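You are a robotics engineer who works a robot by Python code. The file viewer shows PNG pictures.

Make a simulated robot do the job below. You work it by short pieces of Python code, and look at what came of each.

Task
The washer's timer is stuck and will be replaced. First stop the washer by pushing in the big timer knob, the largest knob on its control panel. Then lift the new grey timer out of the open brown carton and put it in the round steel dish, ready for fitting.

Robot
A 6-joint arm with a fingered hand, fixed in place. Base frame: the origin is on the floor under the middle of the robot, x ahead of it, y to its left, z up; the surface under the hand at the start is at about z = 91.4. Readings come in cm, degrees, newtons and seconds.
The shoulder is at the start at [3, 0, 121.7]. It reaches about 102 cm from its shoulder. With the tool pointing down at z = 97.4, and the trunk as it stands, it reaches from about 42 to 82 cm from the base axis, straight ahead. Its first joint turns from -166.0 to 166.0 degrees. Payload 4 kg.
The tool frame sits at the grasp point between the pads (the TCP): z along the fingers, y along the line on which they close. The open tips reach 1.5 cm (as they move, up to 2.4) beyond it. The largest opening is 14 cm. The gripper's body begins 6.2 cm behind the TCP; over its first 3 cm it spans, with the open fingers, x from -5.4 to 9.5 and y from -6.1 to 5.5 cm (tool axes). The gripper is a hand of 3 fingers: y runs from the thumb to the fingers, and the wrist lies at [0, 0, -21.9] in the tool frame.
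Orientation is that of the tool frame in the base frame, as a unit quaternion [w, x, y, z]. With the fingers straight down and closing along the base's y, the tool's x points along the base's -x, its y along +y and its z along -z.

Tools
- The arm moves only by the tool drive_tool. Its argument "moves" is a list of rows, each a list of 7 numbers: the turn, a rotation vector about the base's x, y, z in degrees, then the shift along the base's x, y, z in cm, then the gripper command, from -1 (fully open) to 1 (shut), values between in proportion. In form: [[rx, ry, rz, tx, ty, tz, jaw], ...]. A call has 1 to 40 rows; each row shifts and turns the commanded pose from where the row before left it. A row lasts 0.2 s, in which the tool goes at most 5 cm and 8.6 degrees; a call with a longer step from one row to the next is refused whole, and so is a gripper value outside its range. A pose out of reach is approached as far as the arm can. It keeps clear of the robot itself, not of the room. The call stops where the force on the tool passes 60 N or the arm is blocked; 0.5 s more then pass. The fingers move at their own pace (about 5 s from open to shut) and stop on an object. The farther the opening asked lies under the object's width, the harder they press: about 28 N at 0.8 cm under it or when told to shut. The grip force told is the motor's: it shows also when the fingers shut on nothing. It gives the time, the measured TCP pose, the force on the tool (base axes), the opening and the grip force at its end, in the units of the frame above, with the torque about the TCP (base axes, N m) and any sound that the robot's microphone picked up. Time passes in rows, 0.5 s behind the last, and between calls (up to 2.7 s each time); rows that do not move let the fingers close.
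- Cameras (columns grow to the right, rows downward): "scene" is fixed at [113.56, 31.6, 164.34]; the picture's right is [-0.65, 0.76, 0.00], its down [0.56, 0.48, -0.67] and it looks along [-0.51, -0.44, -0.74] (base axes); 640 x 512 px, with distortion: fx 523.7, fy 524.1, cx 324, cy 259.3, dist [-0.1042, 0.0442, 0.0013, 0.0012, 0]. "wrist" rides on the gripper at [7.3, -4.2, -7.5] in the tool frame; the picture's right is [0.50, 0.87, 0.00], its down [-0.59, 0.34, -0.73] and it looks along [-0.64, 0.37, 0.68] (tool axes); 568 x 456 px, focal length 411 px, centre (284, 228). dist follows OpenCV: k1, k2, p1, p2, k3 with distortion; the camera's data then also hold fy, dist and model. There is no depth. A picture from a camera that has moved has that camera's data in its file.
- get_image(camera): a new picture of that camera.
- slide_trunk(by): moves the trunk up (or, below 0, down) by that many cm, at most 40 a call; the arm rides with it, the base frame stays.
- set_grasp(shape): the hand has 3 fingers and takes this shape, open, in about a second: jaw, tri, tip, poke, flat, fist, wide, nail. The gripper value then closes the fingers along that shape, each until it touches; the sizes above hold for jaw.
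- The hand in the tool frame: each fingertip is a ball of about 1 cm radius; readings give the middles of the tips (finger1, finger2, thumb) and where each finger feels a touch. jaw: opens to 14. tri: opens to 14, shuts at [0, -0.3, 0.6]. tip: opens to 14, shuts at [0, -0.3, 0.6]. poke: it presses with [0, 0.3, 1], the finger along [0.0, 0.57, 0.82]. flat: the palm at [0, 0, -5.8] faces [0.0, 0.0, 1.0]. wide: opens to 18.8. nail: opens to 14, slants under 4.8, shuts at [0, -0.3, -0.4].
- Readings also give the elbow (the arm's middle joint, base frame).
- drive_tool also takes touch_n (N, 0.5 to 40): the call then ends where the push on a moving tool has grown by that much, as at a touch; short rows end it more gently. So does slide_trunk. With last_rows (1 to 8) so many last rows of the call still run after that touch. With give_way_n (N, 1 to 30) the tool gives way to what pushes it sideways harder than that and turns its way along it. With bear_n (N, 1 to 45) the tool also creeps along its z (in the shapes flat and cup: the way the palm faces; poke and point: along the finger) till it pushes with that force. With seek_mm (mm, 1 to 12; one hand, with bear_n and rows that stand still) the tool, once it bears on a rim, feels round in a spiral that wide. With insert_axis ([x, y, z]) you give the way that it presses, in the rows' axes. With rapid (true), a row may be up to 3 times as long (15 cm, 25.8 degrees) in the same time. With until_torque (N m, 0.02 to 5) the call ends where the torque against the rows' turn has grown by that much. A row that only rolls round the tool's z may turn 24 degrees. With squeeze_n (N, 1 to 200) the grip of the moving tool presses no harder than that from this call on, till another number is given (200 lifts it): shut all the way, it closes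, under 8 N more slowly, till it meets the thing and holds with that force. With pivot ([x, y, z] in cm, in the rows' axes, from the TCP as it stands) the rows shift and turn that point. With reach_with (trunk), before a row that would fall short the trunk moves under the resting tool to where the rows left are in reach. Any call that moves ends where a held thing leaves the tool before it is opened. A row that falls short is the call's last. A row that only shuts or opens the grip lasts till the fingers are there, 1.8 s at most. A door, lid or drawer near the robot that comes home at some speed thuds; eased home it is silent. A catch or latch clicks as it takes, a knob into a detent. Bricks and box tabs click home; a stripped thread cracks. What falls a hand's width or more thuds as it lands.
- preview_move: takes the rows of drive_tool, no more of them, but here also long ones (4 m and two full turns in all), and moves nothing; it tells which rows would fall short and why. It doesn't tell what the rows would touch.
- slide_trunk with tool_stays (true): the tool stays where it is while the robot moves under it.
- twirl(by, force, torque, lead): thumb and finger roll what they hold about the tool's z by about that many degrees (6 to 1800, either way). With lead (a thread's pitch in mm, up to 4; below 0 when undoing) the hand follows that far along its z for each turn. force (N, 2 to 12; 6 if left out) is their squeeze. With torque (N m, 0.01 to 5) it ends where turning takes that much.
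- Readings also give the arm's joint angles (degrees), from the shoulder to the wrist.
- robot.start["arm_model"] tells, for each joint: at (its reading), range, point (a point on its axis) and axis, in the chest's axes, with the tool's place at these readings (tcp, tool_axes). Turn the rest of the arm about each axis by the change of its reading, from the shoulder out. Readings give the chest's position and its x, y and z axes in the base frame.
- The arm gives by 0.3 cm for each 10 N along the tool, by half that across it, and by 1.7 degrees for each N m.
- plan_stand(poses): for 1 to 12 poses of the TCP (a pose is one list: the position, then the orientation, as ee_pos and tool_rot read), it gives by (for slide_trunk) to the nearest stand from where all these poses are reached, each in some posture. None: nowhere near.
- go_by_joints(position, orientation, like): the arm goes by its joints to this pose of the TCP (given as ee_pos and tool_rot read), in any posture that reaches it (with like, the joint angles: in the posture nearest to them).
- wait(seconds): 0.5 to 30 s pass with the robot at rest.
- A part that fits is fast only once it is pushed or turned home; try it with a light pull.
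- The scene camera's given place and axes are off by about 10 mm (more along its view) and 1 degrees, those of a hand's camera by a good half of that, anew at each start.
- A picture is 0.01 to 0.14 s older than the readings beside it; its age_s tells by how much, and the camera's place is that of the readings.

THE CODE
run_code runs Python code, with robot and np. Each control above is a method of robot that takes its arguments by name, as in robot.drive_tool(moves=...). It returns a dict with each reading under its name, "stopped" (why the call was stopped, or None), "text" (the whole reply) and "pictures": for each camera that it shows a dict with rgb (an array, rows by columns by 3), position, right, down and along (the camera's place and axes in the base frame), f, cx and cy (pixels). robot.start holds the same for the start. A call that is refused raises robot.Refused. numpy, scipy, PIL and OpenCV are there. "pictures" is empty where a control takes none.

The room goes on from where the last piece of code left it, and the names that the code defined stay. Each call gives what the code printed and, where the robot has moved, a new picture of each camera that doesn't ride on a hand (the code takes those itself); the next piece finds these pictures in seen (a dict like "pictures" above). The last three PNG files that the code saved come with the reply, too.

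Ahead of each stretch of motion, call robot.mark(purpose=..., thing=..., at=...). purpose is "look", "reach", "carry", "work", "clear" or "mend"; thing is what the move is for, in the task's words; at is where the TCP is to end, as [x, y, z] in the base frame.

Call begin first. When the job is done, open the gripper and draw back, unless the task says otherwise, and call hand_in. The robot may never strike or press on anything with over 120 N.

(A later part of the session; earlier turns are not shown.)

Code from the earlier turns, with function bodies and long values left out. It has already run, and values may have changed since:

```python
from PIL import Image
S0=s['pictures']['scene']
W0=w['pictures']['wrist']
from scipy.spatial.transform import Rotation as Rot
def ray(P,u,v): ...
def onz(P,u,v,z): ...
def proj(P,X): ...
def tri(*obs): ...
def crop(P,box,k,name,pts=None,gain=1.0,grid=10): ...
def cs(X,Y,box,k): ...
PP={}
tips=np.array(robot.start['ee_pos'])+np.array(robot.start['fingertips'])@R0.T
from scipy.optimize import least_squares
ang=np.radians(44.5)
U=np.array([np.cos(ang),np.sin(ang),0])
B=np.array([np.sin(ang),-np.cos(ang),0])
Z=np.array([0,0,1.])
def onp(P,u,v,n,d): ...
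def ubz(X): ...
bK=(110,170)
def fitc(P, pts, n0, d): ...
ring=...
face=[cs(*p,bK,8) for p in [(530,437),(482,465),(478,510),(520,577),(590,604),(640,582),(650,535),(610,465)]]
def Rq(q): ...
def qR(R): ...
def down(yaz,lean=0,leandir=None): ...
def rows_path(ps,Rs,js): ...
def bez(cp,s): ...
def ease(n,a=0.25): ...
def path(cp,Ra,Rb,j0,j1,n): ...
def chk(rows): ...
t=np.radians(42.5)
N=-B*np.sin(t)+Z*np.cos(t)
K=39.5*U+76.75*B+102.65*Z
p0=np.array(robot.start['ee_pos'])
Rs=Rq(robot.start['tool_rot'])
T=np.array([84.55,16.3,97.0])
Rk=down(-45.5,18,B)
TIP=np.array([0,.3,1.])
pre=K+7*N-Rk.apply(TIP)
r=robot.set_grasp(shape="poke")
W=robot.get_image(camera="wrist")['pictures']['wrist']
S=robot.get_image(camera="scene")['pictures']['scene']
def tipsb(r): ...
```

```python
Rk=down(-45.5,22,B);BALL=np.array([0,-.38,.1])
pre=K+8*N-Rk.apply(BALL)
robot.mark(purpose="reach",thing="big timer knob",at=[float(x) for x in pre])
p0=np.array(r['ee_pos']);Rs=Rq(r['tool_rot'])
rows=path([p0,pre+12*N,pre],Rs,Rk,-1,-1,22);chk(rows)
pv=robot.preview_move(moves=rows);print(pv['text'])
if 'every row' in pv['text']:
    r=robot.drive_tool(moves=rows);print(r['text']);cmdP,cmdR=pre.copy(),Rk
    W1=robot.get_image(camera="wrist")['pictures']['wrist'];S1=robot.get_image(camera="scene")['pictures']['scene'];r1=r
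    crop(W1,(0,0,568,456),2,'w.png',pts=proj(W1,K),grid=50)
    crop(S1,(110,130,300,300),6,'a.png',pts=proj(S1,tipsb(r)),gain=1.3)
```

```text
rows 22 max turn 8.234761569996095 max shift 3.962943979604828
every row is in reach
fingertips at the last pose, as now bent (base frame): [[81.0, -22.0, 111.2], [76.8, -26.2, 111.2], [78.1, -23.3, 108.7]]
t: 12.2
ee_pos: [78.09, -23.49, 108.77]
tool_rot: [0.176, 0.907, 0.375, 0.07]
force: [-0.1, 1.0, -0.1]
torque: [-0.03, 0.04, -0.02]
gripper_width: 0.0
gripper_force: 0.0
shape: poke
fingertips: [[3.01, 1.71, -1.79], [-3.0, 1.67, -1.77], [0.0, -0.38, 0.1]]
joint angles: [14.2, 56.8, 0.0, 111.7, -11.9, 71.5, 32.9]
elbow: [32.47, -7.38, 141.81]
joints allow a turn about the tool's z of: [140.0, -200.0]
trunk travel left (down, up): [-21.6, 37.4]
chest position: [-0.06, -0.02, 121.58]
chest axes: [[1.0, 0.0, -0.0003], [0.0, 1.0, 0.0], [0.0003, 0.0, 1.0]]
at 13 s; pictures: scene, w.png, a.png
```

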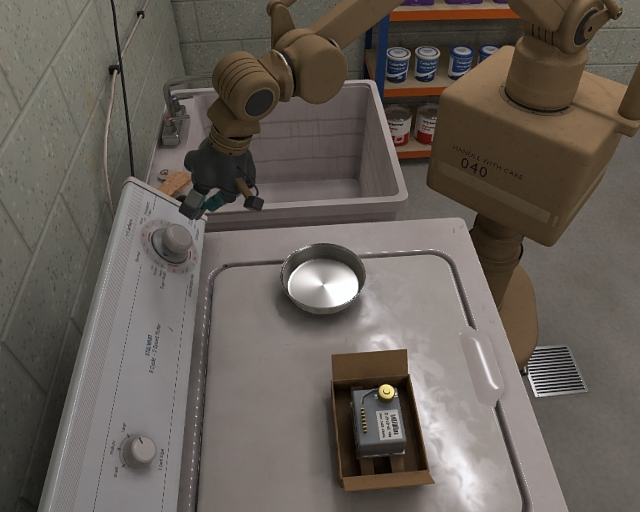

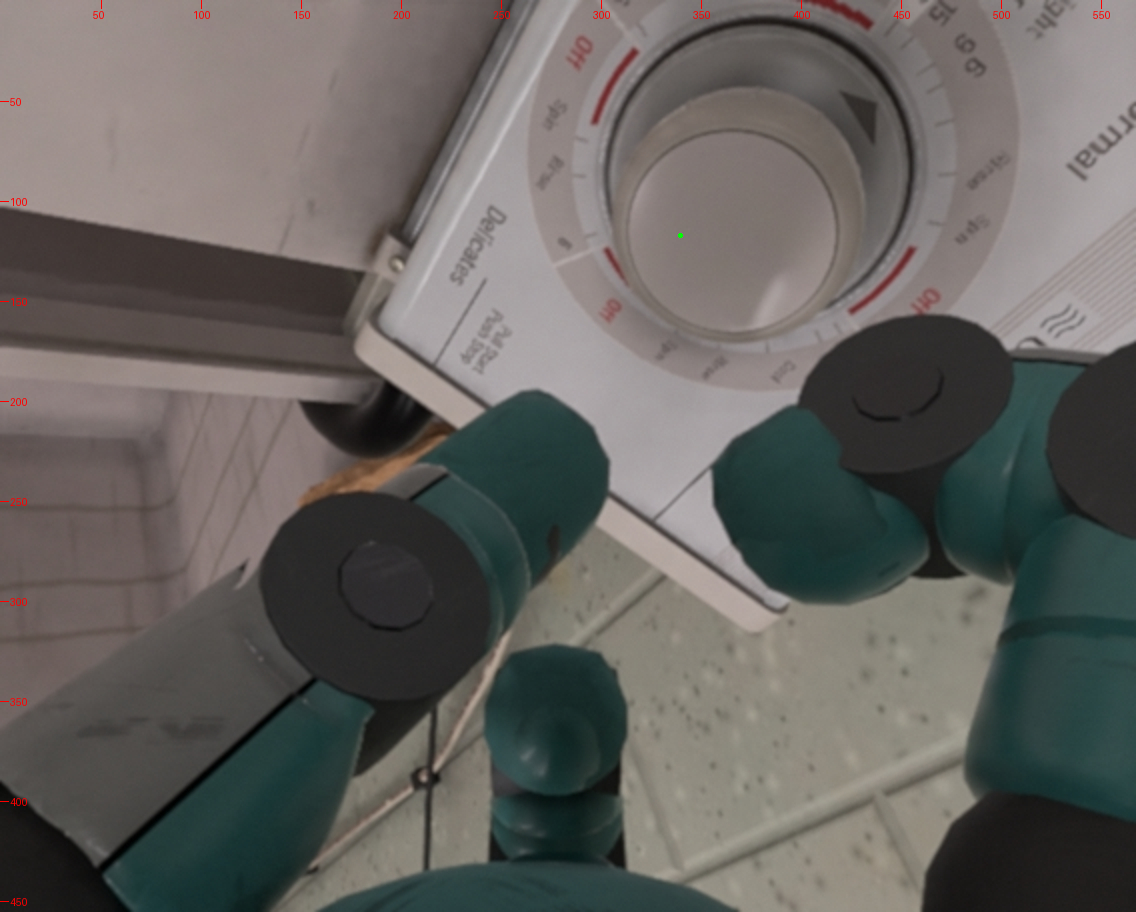

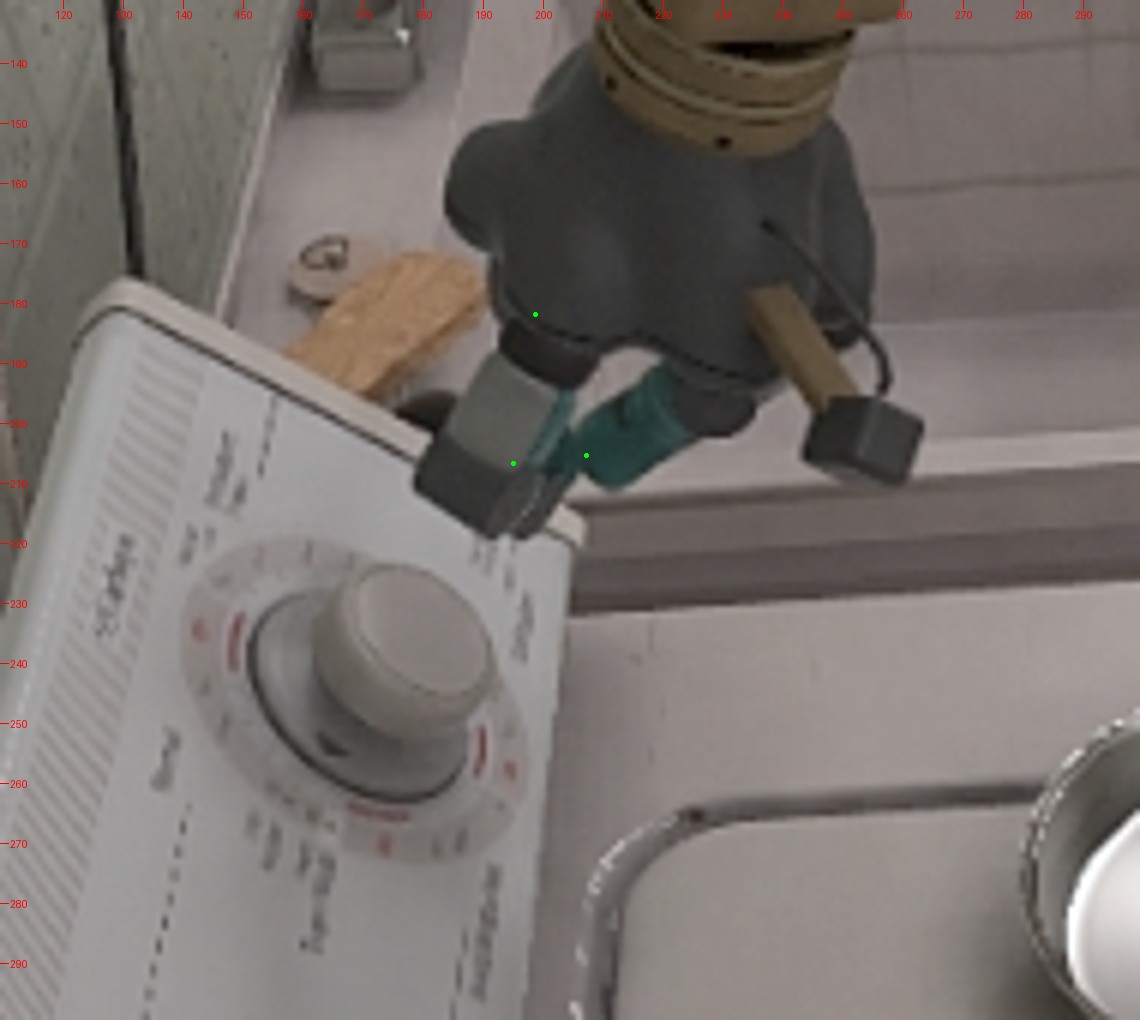

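```python
def adjS(P,x):
    Q=dict(P);R=Rot.from_rotvec(np.radians(x[3:6]));Q['position']=P['position']+x[:3]
    for k in('right','down','along'):Q[k]=R.apply(P[k])
    return Q
def adjW(P,x):
    M=np.stack([P['right'],P['down'],P['along']],1);return adjS(P,np.r_[M@x[:3],M@x[3:6]])
w2=lambda X,Y:(X/2-.5,Y/2-.5)
M={k:[('s',S0,a),('w',W0,b)] for k,(a,b) in PP.items()}
for k,a,b in [('off1',(680,708),(580,52)),('off2',(265,521),(926,300)),('ptr',(441,674),(864,110)),('cap',(765,410),(372,322)),('knob',(563,519),(733,232)),('red1',(640,683),(610,84)),('red2',(314,535),(887,283))]:
    M[k]=[('s',S0,cs(*a,bK,8)),('w',W1,w2(*b))]
known=[(tips[2],(462.8,142.6)),(tips[1],(522.4,208.9)),(tips[0],(567.1,155.4)),(tipsb(r1)[2],(211.5,205.7))]
def solve():
    def f(x):
        res=list(x[:3]/0.8)+list(x[3:6]/0.7)+list(x[6:9]/0.4)+list(x[9:12]/0.4)
        for k,obs in M.items():
            o=[((adjS(P,x[:6]) if c=='s' else adjW(P,x[6:])),*p) for c,P,p in obs]
            X,_=tri(*o)
            for (P,u,v) in o:
                oo,rr=ray(P,u,v);d=X-oo;res+=list((d-rr*(d@rr))/0.08)
        for X,p in known: res+=list((proj(adjS(S0,x[:6]),X)[0]-p)/1.2)
        Wc=adjW(W1,x[6:]);tb=tipsb(r1)
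        res+=list((proj(Wc,tb[1])[0]-w2(556,716))/5)+list((proj(Wc,tb[2])[0]-w2(522,478))/8)
        return res
    return least_squares(f,np.zeros(12))
sol=solve();cal=sol.x;print(cal,sol.cost)
print(proj(W1,tipsb(r1))*2,proj(adjW(W1,cal[6:]),tipsb(r1))*2)
XX={}
for k,obs in M.items():
    X,e=tri(*[((adjS(P,cal[:6]) if c=='s' else adjW(P,cal[6:])),*p) for c,P,p in obs]);XX[k]=X;print(k,X,ubz(X),e)
print('raw',tri((S0,*M['knob'][0][2]),(W1,*M['knob'][1][2])))
```

```text
[ 0.047  0.192  0.21  -0.345 -0.551  0.046  0.151 -0.11  -0.049 -0.183
  0.062  0.022] 7.883573307839938
[[842.595 490.073]
 [561.193 708.919]
 [539.61  458.9  ]] [[825.976 497.399]
 [550.622 712.223]
 [527.808 464.319]]
motor [81.955 15.226 99.206] [69.126 46.583 99.206] [0.02, 0.02]
t_farL [84.329 11.265 97.908] [68.043 51.072 97.908] [0.01, 0.01]
t_farR [80.01  15.722 97.833] [68.087 44.866 97.833] [0.06, 0.06]
t_nearR [85.746 21.22  97.76 ] [76.032 44.965 97.76 ] [0.03, 0.03]
t_nearL [89.99  16.874 97.916] [76.013 51.04  97.916] [0.0, 0.0]
lab1 [84.786 15.603 97.972] [71.41  48.299 97.972] [0.01, 0.01]
lab2 [82.727 17.686 97.949] [71.401 45.37  97.949] [0.01, 0.01]
lab3 [85.73  20.644 98.031] [75.616 45.365 98.031] [0.03, 0.03]
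lab4 [87.807 18.54  98.082] [75.623 48.321 98.082] [0.01, 0.01]
flapFL [82.01   5.34  98.411] [62.237 53.673 98.411] [0.02, 0.02]
flapFR [74.028 13.271 98.26 ] [62.103 42.421 98.26 ] [0.02, 0.02]
flapNR [88.053 27.16  98.247] [81.841 42.345 98.247] [0.02, 0.02]
flapNL [96.044 19.215 98.305] [81.971 53.613 98.305] [0.01, 0.01]
rimFL [83.984  6.983 95.505] [64.796 53.884 95.505] [0.0, 0.0]
rimFR [75.746 15.273 95.437] [64.731 42.198 95.437] [0.0, 0.0]
rimNR [86.049 25.468 95.419] [79.225 42.148 95.419] [0.0, 0.0]
rimNL [94.277 17.217 95.456] [79.31  53.8   95.456] [0.12, 0.12]
plateNR [85.652 21.554 93.943] [76.199 44.661 93.943] [0.02, 0.02]
off1 [ 81.952 -25.912  97.448] [40.291 75.923 97.448] [0.05, 0.05]
off2 [ 87.37  -30.768 104.29 ] [ 40.751  83.184 104.29 ] [0.01, 0.01]
ptr [ 86.655 -26.642 101.876] [ 43.133  79.74  101.876] [0.02, 0.02]
cap [ 73.902 -32.596  96.385] [29.864 75.048 96.385] [0.04, 0.04]
knob [ 82.969 -26.598 103.554] [ 40.535  77.125 103.554] [0.04, 0.04]
red1 [ 82.35  -26.562  98.099] [40.118 76.665 98.099] [0.01, 0.01]
red2 [ 86.657 -30.308 103.672] [ 40.565  82.356 103.672] [0.03, 0.03]
raw (array([ 82.592, -25.865, 104.004]), [0.07, 0.07])
at 13 s; pictures: none, as the robot has not moved
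```

```python
t=np.radians(43);N=-B*np.sin(t)+Z*np.cos(t)
K=np.array([82.9,-26.5,103.6])
a=K+2.0*N-Rk.apply(BALL)
robot.mark(purpose="reach",thing="big timer knob",at=[float(x) for x in a])
rows=path([cmdP,a+2.5*N,a],Rk,Rk,-1,-1,5);chk(rows)
r=robot.drive_tool(moves=rows);print(r['text']);cmdP=a
if not r['stopped'] and np.linalg.norm(r['force'])<3:
    e=a-2.6*N
    robot.mark(purpose="work",thing="big timer knob",at=[float(x) for x in e])
    r=robot.drive_tool(moves=[[0,0,0,*map(float,-0.2*N),-1]]*13,touch_n=22);print(r['text'])
    print('ball above face',(tipsb(r)[2]-K)@N,'force',np.array(r['force'])@N)
W2=robot.get_image(camera="wrist")['pictures']['wrist'];S2=robot.get_image(camera="scene")['pictures']['scene']
crop(W2,(0,0,568,456),2,'w.png',grid=50)
crop(S2,(110,130,300,300),6,'a.png',gain=1.3)
```

```text
rows 5 max turn 0.0 max shift 1.5967447404692725
t: 14.1
ee_pos: [82.0, -25.65, 105.52]
tool_rot: [0.176, 0.907, 0.375, 0.07]
force: [0.1, 0.1, 0.2]
torque: [0.04, 0.0, -0.02]
gripper_width: 0.0
gripper_force: 0.0
shape: poke
fingertips: [[3.01, 1.71, -1.79], [-3.0, 1.67, -1.77], [0.0, -0.38, 0.1]]
joint angles: [15.1, 67.7, 0.0, 106.7, -11.6, 71.3, 31.9]
elbow: [35.61, -8.51, 135.52]
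joints allow a turn about the tool's z of: [140.0, -200.0]
trunk travel left (down, up): [-21.6, 37.4]
chest position: [-0.06, -0.02, 121.58]
chest axes: [[1.0, 0.0, -0.0003], [0.0, 1.0, 0.0], [0.0003, 0.0, 1.0]]
t: 17.2
ee_pos: [83.05, -26.75, 103.87]
tool_rot: [0.175, 0.908, 0.375, 0.07]
force: [-9.6, 5.4, 9.8]
torque: [0.12, 0.07, -0.01]
gripper_width: 0.0
gripper_force: 0.0
shape: poke
fingertips: [[3.01, 1.71, -1.79], [-3.0, 1.67, -1.77], [0.0, -0.38, 0.1]]
touch: [-, -, [0.21, -0.37, 1.33]]
joint angles: [15.8, 73.1, 0.0, 103.8, -11.3, 71.4, 31.2]
elbow: [36.39, -9.46, 132.34]
joints allow a turn about the tool's z of: [140.0, -200.0]
trunk travel left (down, up): [-21.6, 37.4]
chest position: [-0.09, 0.12, 121.59]
chest axes: [[1.0, 0.0003, 0.0016], [-0.0003, 1.0, -0.0009], [-0.0016, 0.0009, 1.0]]
heard: click
ball above face 0.048875691270610776 force 14.383000814236691
at 17 s; pictures: scene, w.png, a.png
```

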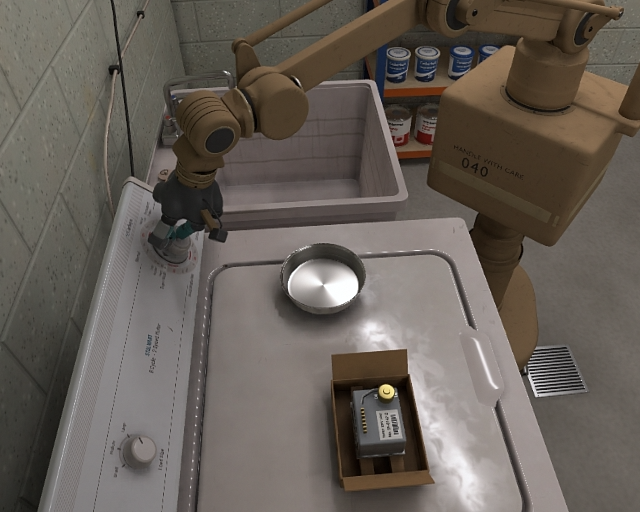

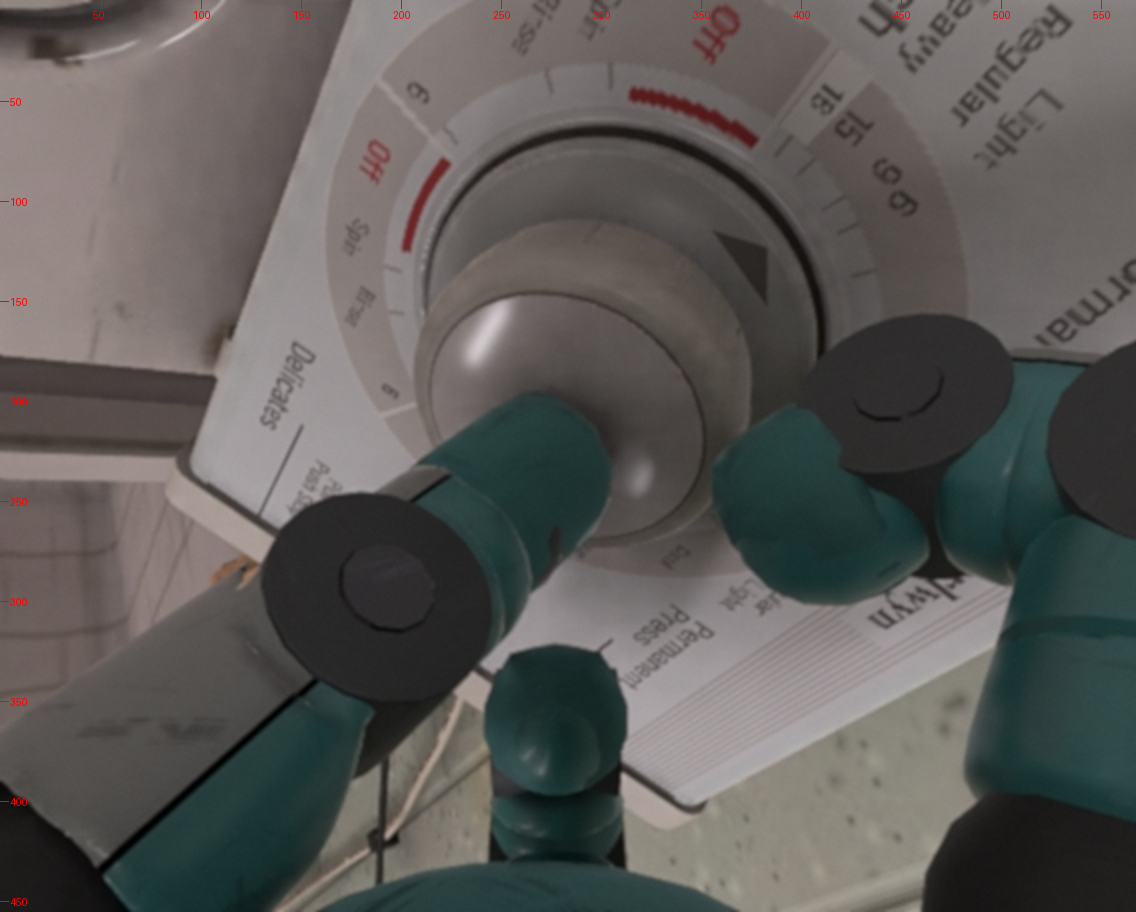

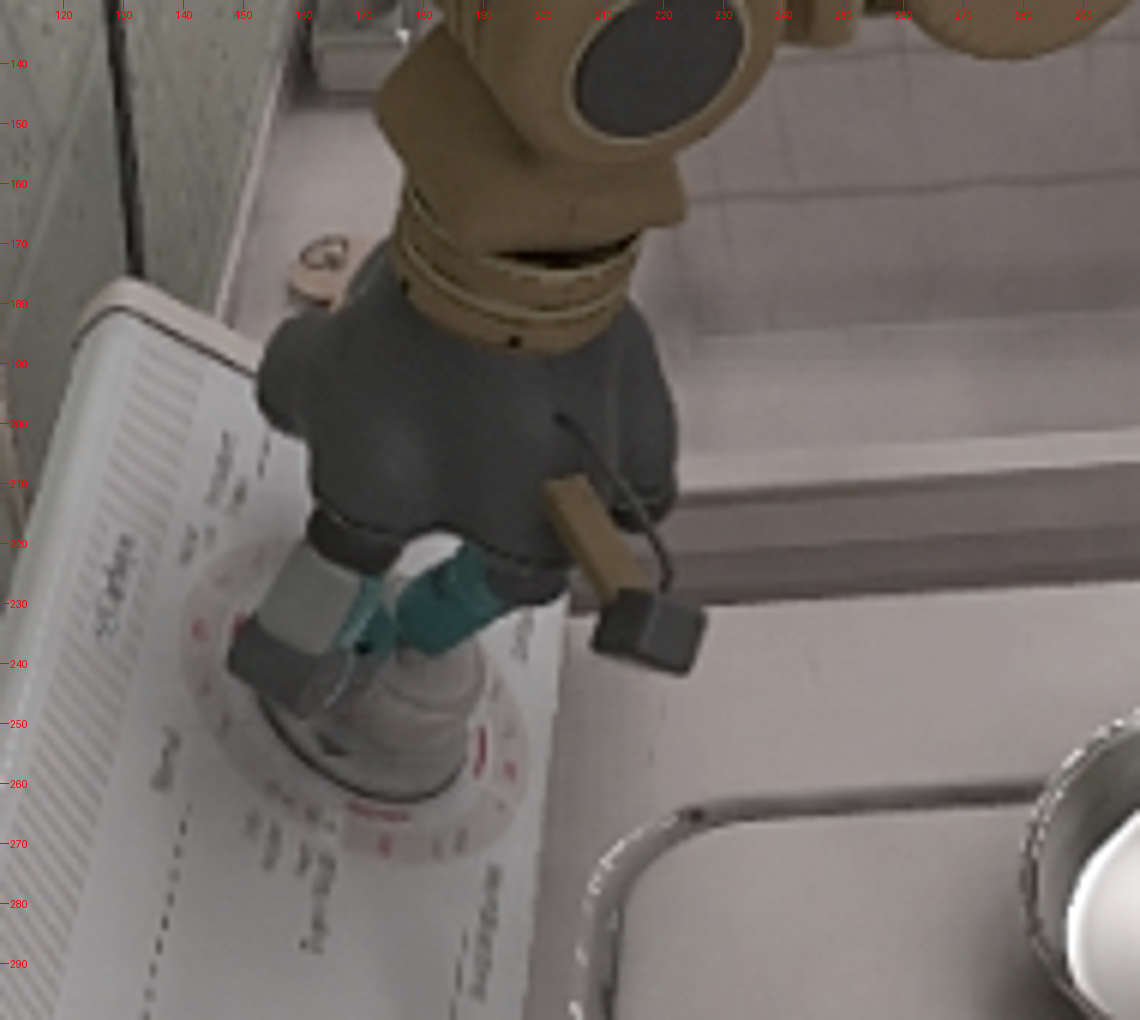

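```python
cmdP=e.copy()
b=K+7.5*N-Rk.apply(BALL)
robot.mark(purpose="clear",thing="big timer knob",at=[float(x) for x in b])
rows=path([cmdP,b],Rk,Rk,-1,-1,5);chk(rows)
r=robot.drive_tool(moves=rows);print(r['text'],b);cmdP=b
W3=robot.get_image(camera="wrist")['pictures']['wrist'];S3=robot.get_image(camera="scene")['pictures']['scene']
cS=lambda P:adjS(P,cal[:6]);cW=lambda P:adjW(P,cal[6:])
ax=[XX['knob']-N*d for d in(0,.5,1,1.5)]
crop(W3,(0,0,568,456),2,'w.png',grid=50,pts=proj(cW(W3),ax))
crop(S3,(110,170,230,300),8,'a.png',pts=proj(cS(S3),ax))
```

```text
rows 5 max turn 0.0 max shift 2.1315789473684283
t: 18.7
ee_pos: [79.47, -23.12, 109.4]
tool_rot: [0.176, 0.907, 0.375, 0.07]
force: [1.0, -0.2, -0.2]
torque: [0.01, 0.01, 0.02]
gripper_width: 0.0
gripper_force: 0.0
shape: poke
fingertips: [[3.01, 1.71, -1.79], [-3.0, 1.67, -1.77], [0.0, -0.38, 0.1]]
joint angles: [13.7, 58.3, 0.0, 109.3, -12.1, 71.5, 33.4]
elbow: [33.15, -7.32, 140.84]
joints allow a turn about the tool's z of: [130.0, -200.0]
trunk travel left (down, up): [-21.6, 37.4]
chest position: [0.0, 0.01, 121.64]
chest axes: [[1.0, 0.0, -0.0003], [0.0, 1.0, 0.0001], [0.0003, -0.0001, 1.0]] [ 79.536 -23.076 109.32 ]
at 19 s; pictures: scene, w.png, a.png
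```

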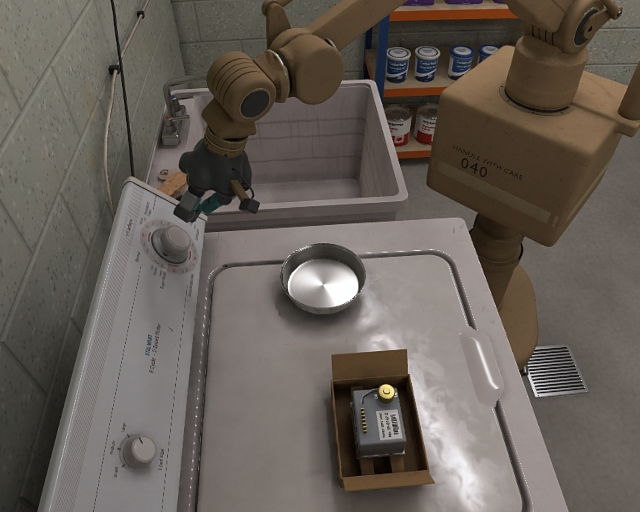

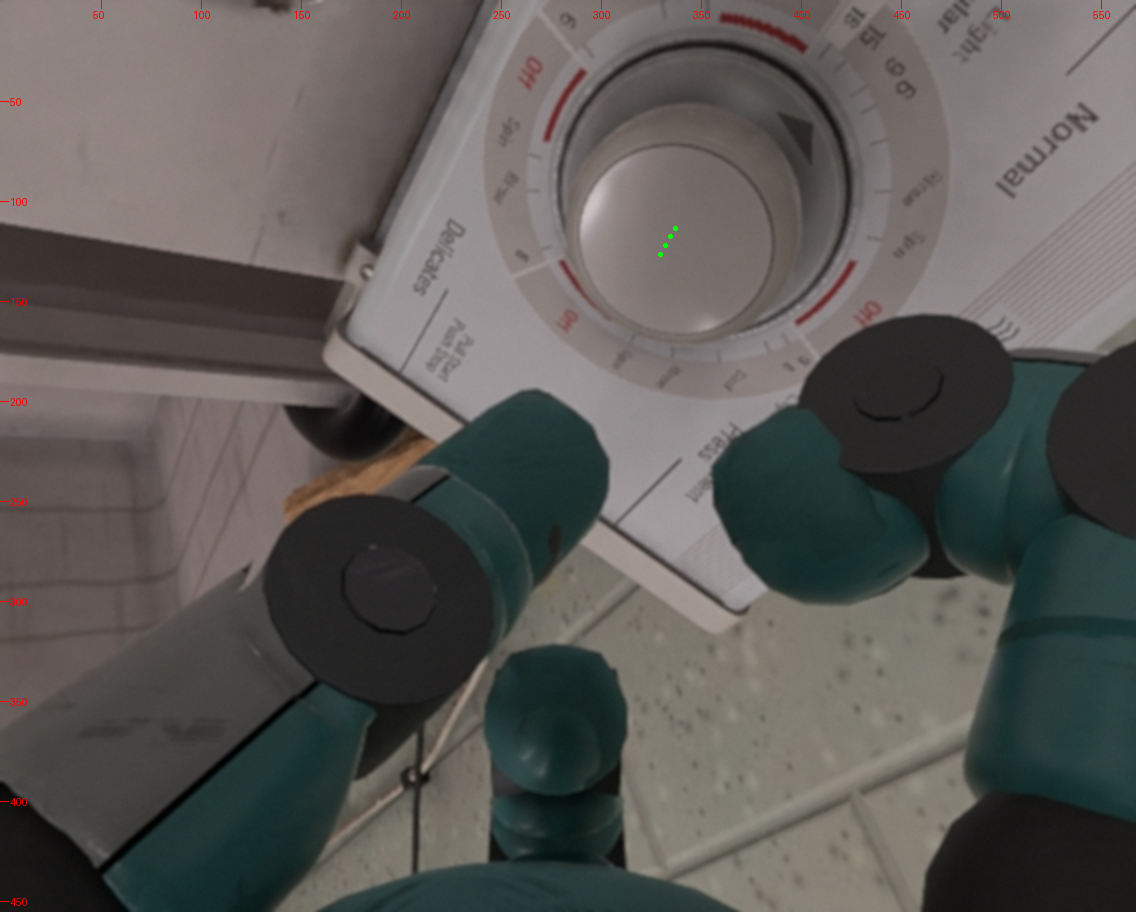

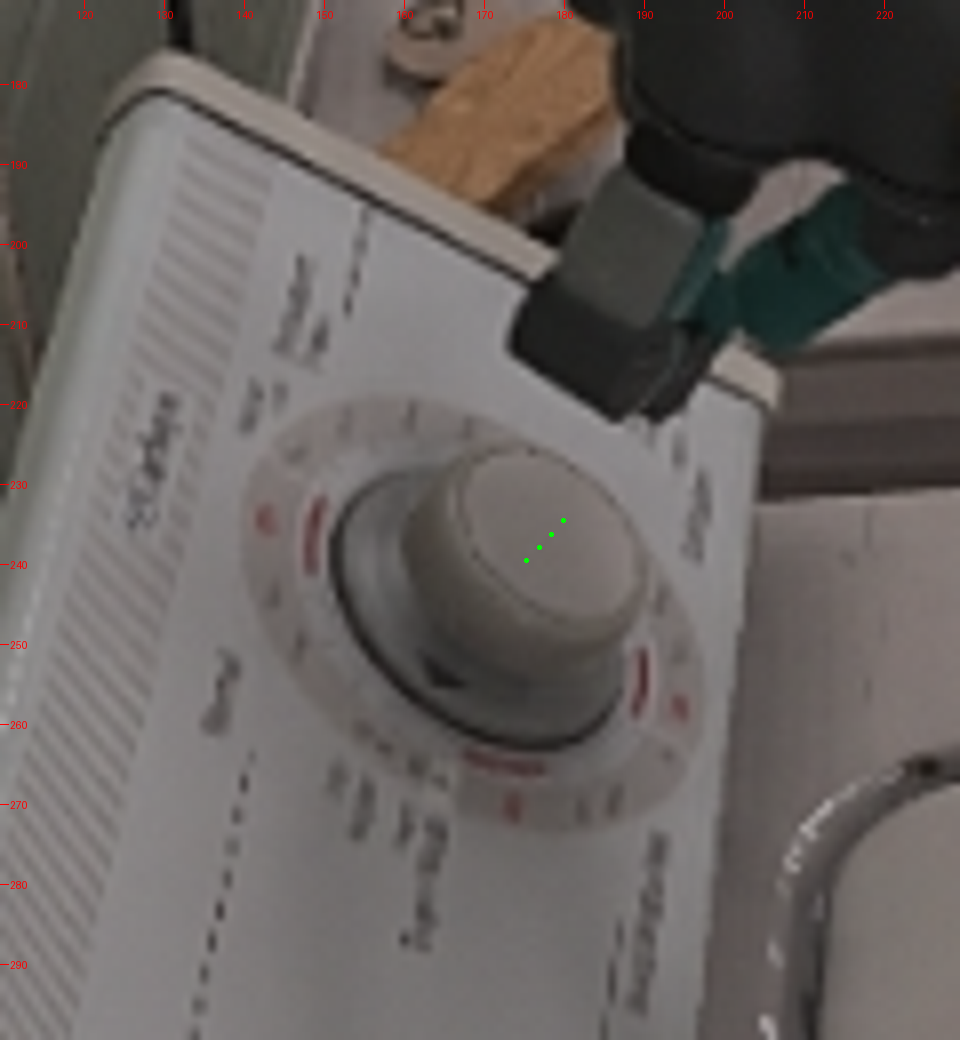

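```python
Rg=down(44.5,11,U)
hov=71.4*U+47.98*B+104*Z
jw=lambda w:1-2*w/14.
rows=path([cmdP,cmdP+np.array([-3,10,3.]),hov+np.array([-3,-5,10.]),hov],Rk,Rg,-1,jw(10),19);chk(rows)
pv=robot.preview_move(moves=rows+[[0,0,0,0,0,-7,jw(10)]]);print(pv['text'])
if 'every row' in pv['text']:
    robot.mark(purpose="reach",thing="new grey timer",at=[float(x) for x in hov])
    r=robot.set_grasp(shape="jaw");print(r['text'])
    r=robot.drive_tool(moves=rows);print(r['text'],hov);cmdP,cmdR=hov.copy(),Rg
    g=robot.get_image(camera="wrist");W4=g['pictures']['wrist'];S4=robot.get_image(camera="scene")['pictures']['scene'];r4=r
    ks=[k for k in PP]
    crop(W4,(0,0,568,456),2,'w.png',grid=50,pts=proj(cW(W4),[XX[k] for k in ks]+list(tipsb(r))),gain=1.3)
    crop(S4,(310,290,470,500),5,'a.png',pts=proj(cS(S4),tipsb(r)),gain=1.3)
    print([ubz(x) for x in tipsb(r)])
```

```text
rows 19 max turn 6.346865854987768 max shift 3.3665210575648605
would fall short: row 20 (row 20: joint 2 at its end (1 is at the shoulder); short by 1.2 cm and 0.0 degrees; the last pose is in reach with the trunk moved by -5.0 cm; with reach_with the robot looks for a place from which the rows are in reach)
fingertips at the last pose, as now bent (base frame): [[83.3, 18.8, 99.2], [87.5, 14.6, 99.2], [84.3, 15.6, 97.0]]
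at 19 s; pictures: scene
```

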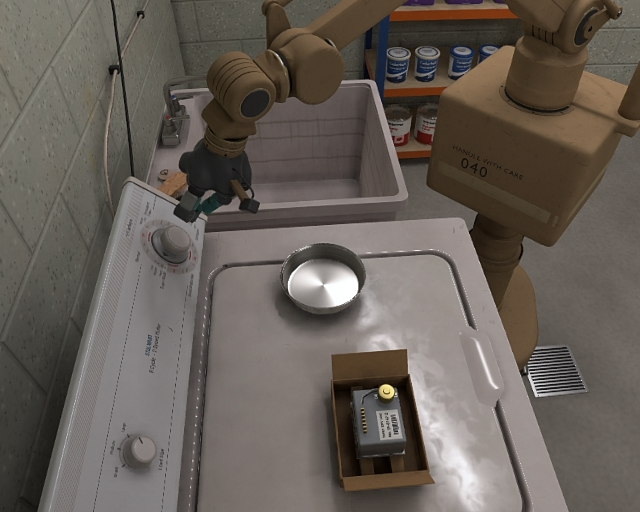

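```python
def j2(p,R,dz=0):
    w=p-21.9*R.apply([0,0,1])-np.array([2.9,0,121.6+dz]);d=np.linalg.norm(w);L1,L2=36.4,43.24
    if d>L1+L2:return d,None
    return round(d,1),round(90-np.degrees(np.arcsin(w[2]/d))-np.degrees(np.arccos((L1**2+d*d-L2**2)/(2*L1*d))),1)
print(j2(np.array(r['ee_pos']),Rq(r['tool_rot'])))
for uu in(71.0,71.4):
  G=uu*U+47.98*B+96.9*Z
  for lean,az in [(11,44.5),(12,44.5),(13,44.5),(14,44.5),(11,30),(12,30),(11,15)]:
    R=down(44.5,lean,np.array([np.cos(np.radians(az)),np.sin(np.radians(az)),0]))
    print(uu,lean,az,j2(G,R),[ubz(G+R.apply(x)) for x in([4.1,2.37,.6],[-4.1,2.37,.6],[0,-4.3,.6])])
```

```text
(np.float64(73.4), np.float64(58.7))
71.0 11 44.5 (np.float64(79.5), np.float64(88.1)) [array([73.441, 43.88 , 96.763]), array([73.441, 52.08 , 96.763]), array([66.893, 47.98 , 95.491])]
71.0 12 44.5 (np.float64(79.2), np.float64(85.5)) [array([73.443, 43.88 , 96.806]), array([73.443, 52.08 , 96.806]), array([66.919, 47.98 , 95.419])]
71.0 13 44.5 (np.float64(78.9), np.float64(83.7)) [array([73.444, 43.88 , 96.849]), array([73.444, 52.08 , 96.849]), array([66.945, 47.98 , 95.348])]
71.0 14 44.5 (np.float64(78.6), np.float64(82.2)) [array([73.445, 43.88 , 96.891]), array([73.445, 52.08 , 96.891]), array([66.973, 47.98 , 95.278])]
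71.0 11 30 (np.float64(79.0), np.float64(84.2)) [array([73.458, 43.903, 96.553]), array([73.422, 52.093, 96.945]), array([66.885, 48.028, 95.517])]
71.0 12 30 (np.float64(78.6), np.float64(82.4)) [array([73.464, 43.904, 96.577]), array([73.421, 52.093, 97.004]), array([66.909, 48.034, 95.448])]
71.0 11 15 (np.float64(78.7), np.float64(82.9)) [array([73.469, 43.936, 96.319]), array([73.404, 52.099, 97.09 ]), array([66.859, 48.07 , 95.597])]
71.4 11 44.5 (np.float64(79.7891600061462), None) [array([73.841, 43.88 , 96.763]), array([73.841, 52.08 , 96.763]), array([67.293, 47.98 , 95.491])]
71.4 12 44.5 (np.float64(79.5), np.float64(88.5)) [array([73.843, 43.88 , 96.806]), array([73.843, 52.08 , 96.806]), array([67.319, 47.98 , 95.419])]
71.4 13 44.5 (np.float64(79.2), np.float64(85.8)) [array([73.844, 43.88 , 96.849]), array([73.844, 52.08 , 96.849]), array([67.345, 47.98 , 95.348])]
71.4 14 44.5 (np.float64(78.9), np.float64(83.9)) [array([73.845, 43.88 , 96.891]), array([73.845, 52.08 , 96.891]), array([67.373, 47.98 , 95.278])]
71.4 11 30 (np.float64(79.3), np.float64(86.5)) [array([73.858, 43.903, 96.553]), array([73.822, 52.093, 96.945]), array([67.285, 48.028, 95.517])]
71.4 12 30 (np.float64(79.0), np.float64(84.2)) [array([73.864, 43.904, 96.577]), array([73.821, 52.093, 97.004]), array([67.309, 48.034, 95.448])]
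71.4 11 15 (np.float64(79.1), np.float64(84.9)) [array([73.869, 43.936, 96.319]), array([73.804, 52.099, 97.09 ]), array([67.259, 48.07 , 95.597])]
at 19 s; pictures: none, as the robot has not moved
```

```python
az=np.radians(36);Rg=down(44.5,14,np.array([np.cos(az),np.sin(az),0]))
hov=71.55*U+47.98*B+104*Z
print(j2(hov-7.4*Z,Rg))
rows=path([cmdP,cmdP+np.array([-3,10,3.]),hov+np.array([-3,-5,10.]),hov],Rk,Rg,-1,jw(8.9),19);chk(rows)
pv=robot.preview_move(moves=rows+[[0,0,0,0,0,-7.4,jw(8.9)]]);print(pv['text'])
if 'every row' in pv['text']:
    robot.mark(purpose="reach",thing="new grey timer",at=[float(x) for x in hov])
    r=robot.set_grasp(shape="jaw");print(r['text'])
    r=robot.drive_tool(moves=rows);print(r['text'],hov);cmdP,cmdR=hov.copy(),Rg
    g=robot.get_image(camera="wrist");W4=g['pictures']['wrist'];S4=robot.get_image(camera="scene")['pictures']['scene'];r4=r
    ks=[k for k in PP]
    crop(W4,(0,0,568,456),2,'w.png',grid=50,pts=proj(cW(W4),[XX[k] for k in ks]+list(tipsb(r))),gain=1.3)
    crop(S4,(310,290,470,500),5,'a.png',pts=proj(cS(S4),tipsb(r)),gain=1.3)
    print([ubz(x) for x in tipsb(r)])
```

```text
(np.float64(78.6), np.float64(82.7))
rows 19 max turn 6.3039694107338935 max shift 3.378668555922656
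every row is in reach
fingertips at the last pose, as now bent (base frame): [[83.3, 18.9, 98.8], [87.5, 14.6, 99.0], [84.4, 15.7, 96.5]]
t: 19.6
ee_pos: [79.49, -23.13, 109.37]
tool_rot: [0.176, 0.908, 0.375, 0.07]
force: [0.1, -0.1, 0.2]
torque: [0.06, -0.04, 0.02]
gripper_width: 13.83
gripper_force: 0.0
shape: jaw
fingertips: [[6.8, 3.86, 0.7], [-6.79, 3.86, 0.61], [-0.08, -7.58, 0.72]]
joint angles: [13.7, 58.4, 0.0, 109.2, -12.1, 71.6, 33.4]
elbow: [33.22, -7.22, 140.65]
trunk travel left (down, up): [-21.6, 37.4]
chest position: [0.0, 0.02, 121.64]
chest axes: [[1.0, 0.0, -0.0003], [0.0, 1.0, 0.0], [0.0003, 0.0, 1.0]]
t: 24.4
ee_pos: [84.63, 15.76, 104.23]
tool_rot: [0.065, 0.384, 0.915, 0.104]
force: [0.9, -0.2, -1.1]
torque: [-0.04, 0.01, -0.01]
gripper_width: 8.89
gripper_force: 0.2
shape: jaw
fingertips: [[4.7, 2.63, 0.58], [-4.79, 2.75, 0.59], [-0.04, -5.49, 0.61]]
joint angles: [-9.4, 75.1, 0.0, 99.5, 6.3, 77.3, -35.8]
elbow: [37.53, 5.8, 131.2]
joints allow a turn about the tool's z of: [200.0, -130.0]
trunk travel left (down, up): [-21.6, 37.4]
chest position: [0.01, 0.04, 121.64]
chest axes: [[1.0, 0.0, -0.0004], [0.0, 1.0, -0.0001], [0.0004, 0.0001, 1.0]] [ 84.663  15.928 104.   ]
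[array([ 74.126,  43.392, 104.116]), array([ 74.194,  52.875, 104.506]), array([ 66.226,  48.164, 102.321])]
at 24 s; pictures: scene, w.png, a.png
```

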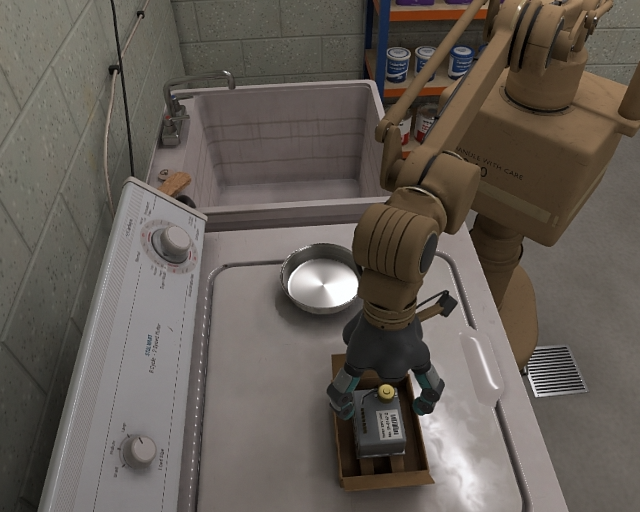

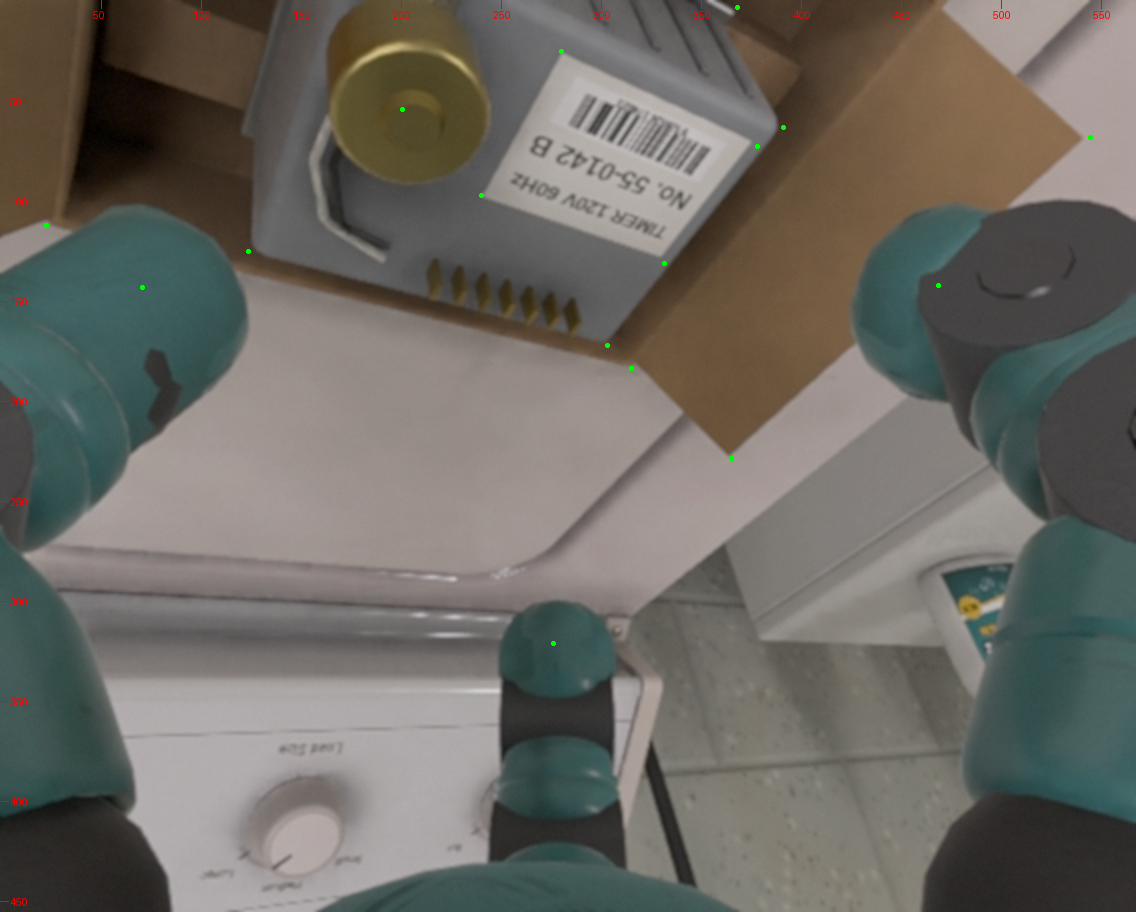

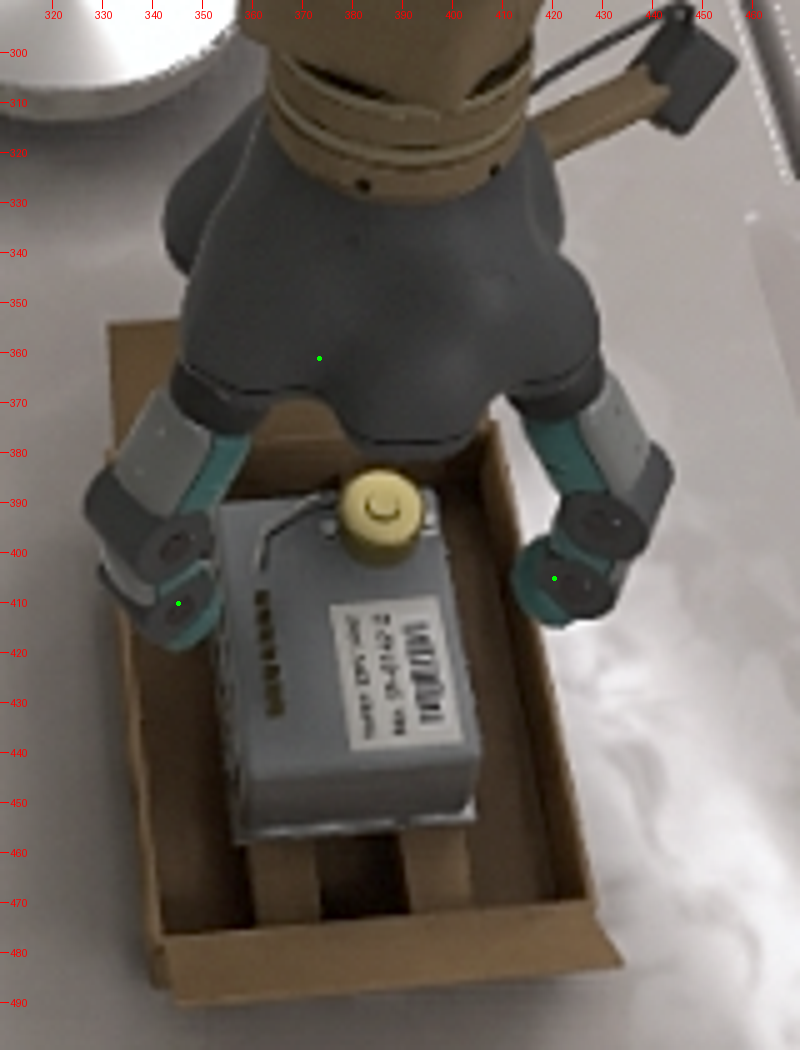

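```python
for k,p in dict(lab1=(483,196),lab2=(562,54),lab3=(753,147),lab4=(662,259),flapNR=(1082,139),flapNL=(730,456),motor=(413,120)).items():
    M[k]=M[k][:2]+[('w',W4,w2(*p))]
known+= [(tipsb(r4)[0],cs(555,582,(310,290),5)),(tipsb(r4)[1],cs(178,606,(310,290),5))]
sol=solve();cal=sol.x;print(cal,sol.cost)
for k,obs in M.items():
    X,e_=tri(*[((adjS(P,cal[:6]) if c=='s' else adjW(P,cal[6:])),*p) for c,P,p in obs]);XX[k]=X;print(k,ubz(X),e_)
print(g['text'])
Rm=Rq(r4['tool_rot']);pm=np.array(r4['ee_pos'])
nrm=Rm.apply([.5,-.866,0]);rad=np.array([.866,.5,0])
for nm,p in dict(dist_c=(1026,270),d_in=(920,290),d_top=(1060,200),d_bot=(990,346),mid_c=(1170,415),mid_in=(1038,440)).items():
    X=onp(cW(W4),*w2(*p),nrm,pm@nrm+1.05);x=Rm.inv().apply(X-pm);print(nm,'r',x@rad,'z',x[2])
nrm2=-nrm
for nm,p in dict(dist_c=(583,588),mid_c=(605,524)).items():
    X=onp(cS(S4),*cs(*p,(310,290),5),nrm2,pm@nrm2+1.05);x=Rm.inv().apply(X-pm);print(nm,'r',x@rad,'z',x[2])
for nm,p,z in [('rim in',(68,215),95.5),('rim in2',(100,0),95.5),('hinge',(52,215),95.5),('tfar',(252,245),97.95),('tfar2',(325,0),97.95)]:print(nm,ubz(onz(cW(W4),*w2(*p),z)))
```

```text
[-0.031  0.107  0.296 -0.26  -0.626  0.032  0.097 -0.103 -0.239 -0.153
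  0.201  0.157] 10.170495464979982
motor [69.159 46.578 99.197] [0.04, 0.07, 0.09]
t_farL [68.012 51.059 97.842] [0.02, 0.02]
t_farR [68.064 44.843 97.774] [0.06, 0.06]
t_nearR [76.023 44.938 97.719] [0.02, 0.02]
t_nearL [75.996 51.023 97.865] [0.0, 0.0]
lab1 [71.397 48.279 97.922] [0.01, 0.01, 0.01]
lab2 [71.387 45.346 97.9  ] [0.01, 0.01, 0.0]
lab3 [75.596 45.345 97.979] [0.03, 0.02, 0.02]
lab4 [75.595 48.289 98.   ] [0.02, 0.04, 0.04]
flapFL [62.189 53.667 98.333] [0.04, 0.04]
flapFR [62.069 42.397 98.188] [0.01, 0.01]
flapNR [81.838 42.32  98.209] [0.02, 0.01, 0.02]
flapNL [81.96  53.596 98.249] [0.01, 0.02, 0.01]
rimFL [64.757 53.875 95.416] [0.01, 0.01]
rimFR [64.705 42.166 95.357] [0.0, 0.0]
rimNR [79.227 42.109 95.378] [0.01, 0.01]
rimNL [79.299 53.783 95.394] [0.12, 0.12]
plateNR [76.195 44.626 93.884] [0.01, 0.01]
off1 [40.392 75.872 97.486] [0.03, 0.03]
off2 [ 40.864  83.118 104.37 ] [0.0, 0.0]
ptr [ 43.244  79.682 101.945] [0.02, 0.02]
cap [29.879 75.028 96.329] [0.03, 0.03]
knob [ 40.617  77.082 103.589] [0.04, 0.04]
red1 [40.217 76.615 98.137] [0.0, 0.0]
red2 [ 40.675  82.294 103.746] [0.04, 0.04]
taken
dist_c r 6.072971736539488 z -0.7746199893680744
d_in r 5.142195368810352 z -0.45906094394944463
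d_top r 6.680050068591086 z 0.012629872758815969
d_bot r 5.469655410487522 z -1.569996019925551
mid_c r 6.361123350487375 z -2.9568795463727016
mid_in r 5.447142257766663 z -2.790247708186373
dist_c r 6.298358329588166 z -0.7448573744720053
mid_c r 6.52587200189822 z -3.148528889501117
rim in [65.031 53.402 95.5  ]
rim in2 [65.063 48.739 95.5  ]
hinge [64.766 53.508 95.5  ]
tfar [67.963 50.811 97.95 ]
tfar2 [67.817 46.068 97.95 ]
at 24 s; pictures: none, as the robot has not moved
```

```python
print(j2(pm,Rm),j2(cmdP,cmdR))
G=71.8*U+47.93*B+96.85*Z
for lean,az_ in [(14,36),(14.5,38),(15,40),(15.5,42),(16,44.5),(15.5,44.5)]:
    R=down(44.5,lean,np.array([np.cos(np.radians(az_)),np.sin(np.radians(az_)),0]))
    print(lean,az_,j2(G,R),[ubz(G+R.apply(x)) for x in([4.2,2.42,.6],[-4.2,2.42,.6],[0,-5.2,.6])],robot.preview_move(moves=rows_path([cmdP,G],[cmdR,R],[0,jw(8.9)]))['text'][:60])
```

```text
(np.float64(78.5), np.float64(76.6)) (np.float64(78.6), np.float64(77.3))
14 36 (np.float64(78.8), np.float64(83.4)) [array([74.311, 43.744, 96.697]), array([74.275, 52.138, 96.997]), array([66.895, 47.974, 95.024])] every row is in reach
fingertips at the last pose, as now be
14.5 38 (np.float64(78.7), np.float64(83.0)) [array([74.308, 43.74 , 96.752]), array([74.278, 52.137, 96.99 ]), array([66.913, 47.966, 94.976])] every row is in reach
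fingertips at the last pose, as now be
15 40 (np.float64(78.6), np.float64(82.7)) [array([74.304, 43.737, 96.81 ]), array([74.282, 52.135, 96.98 ]), array([66.931, 47.956, 94.929])] every row is in reach
fingertips at the last pose, as now be
15.5 42 (np.float64(78.6), np.float64(82.5)) [array([74.299, 43.733, 96.869]), array([74.286, 52.133, 96.967]), array([66.949, 47.945, 94.884])] every row is in reach
fingertips at the last pose, as now be
16 44.5 (np.float64(78.6), np.float64(82.6)) [array([74.292, 43.73 , 96.94 ]), array([74.292, 52.13 , 96.94 ]), array([66.967, 47.93 , 94.84 ])] every row is in reach
fingertips at the last pose, as now be
15.5 44.5 (np.float64(78.7), np.float64(83.3)) [array([74.292, 43.73 , 96.919]), array([74.292, 52.13 , 96.919]), array([66.949, 47.93 , 94.882])] every row is in reach
fingertips at the last pose, as now be
at 24 s; pictures: scene
```

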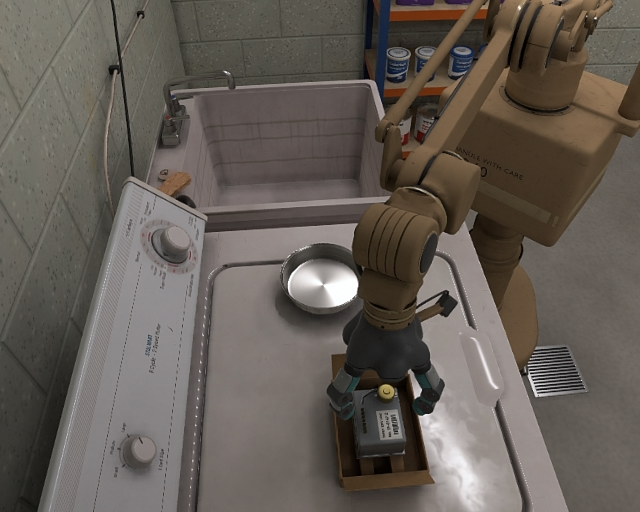

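```python
G=71.8*U+47.88*B+96.95*Z
robot.mark(purpose="reach",thing="new grey timer",at=[float(x) for x in G])
rows=path([cmdP,G],Rg,Rg,jw(8.5),jw(8.5),15);chk(rows)
r=robot.drive_tool(moves=rows,touch_n=4);print(r['text'],r['stopped'],G)
print(ubz(np.array(r['ee_pos'])),[ubz(x) for x in tipsb(r)])
W5=robot.get_image(camera="wrist")['pictures']['wrist'];S5=robot.get_image(camera="scene")['pictures']['scene']
crop(W5,(0,0,568,456),2,'w.png',grid=50,pts=proj(cW(W5),[XX[k] for k in ks]),gain=1.3)
crop(S5,(310,290,470,500),5,'a.png',pts=proj(cS(S5),[XX[k] for k in ks]),gain=1.3)
```

```text
rows 15 max turn 0.0 max shift 0.6261958553487798
t: 28.0
ee_pos: [84.62, 16.15, 96.98]
tool_rot: [0.065, 0.384, 0.915, 0.104]
force: [0.1, 0.6, 0.1]
torque: [0.03, 0.0, -0.01]
gripper_width: 8.45
gripper_force: 0.0
shape: jaw
fingertips: [[4.47, 2.69, 0.62], [-4.52, 2.61, 0.63], [0.01, -5.28, 0.59]]
joint angles: [-9.6, 81.0, 0.0, 105.5, 6.2, 77.3, -35.6]
elbow: [38.33, 5.64, 127.4]
joints allow a turn about the tool's z of: [200.0, -130.0]
trunk travel left (down, up): [-21.6, 37.4]
chest position: [0.01, 0.04, 121.64]
chest axes: [[1.0, 0.0, -0.0005], [0.0, 1.0, -0.0001], [0.0005, 0.0001, 1.0]] None [84.771 16.175 96.95 ]
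[71.675 47.792 96.98 ] [array([74.459, 43.338, 96.85 ]), array([74.336, 52.322, 97.173]), array([66.692, 47.827, 95.139])]
at 28 s; pictures: scene, w.png, a.png
```

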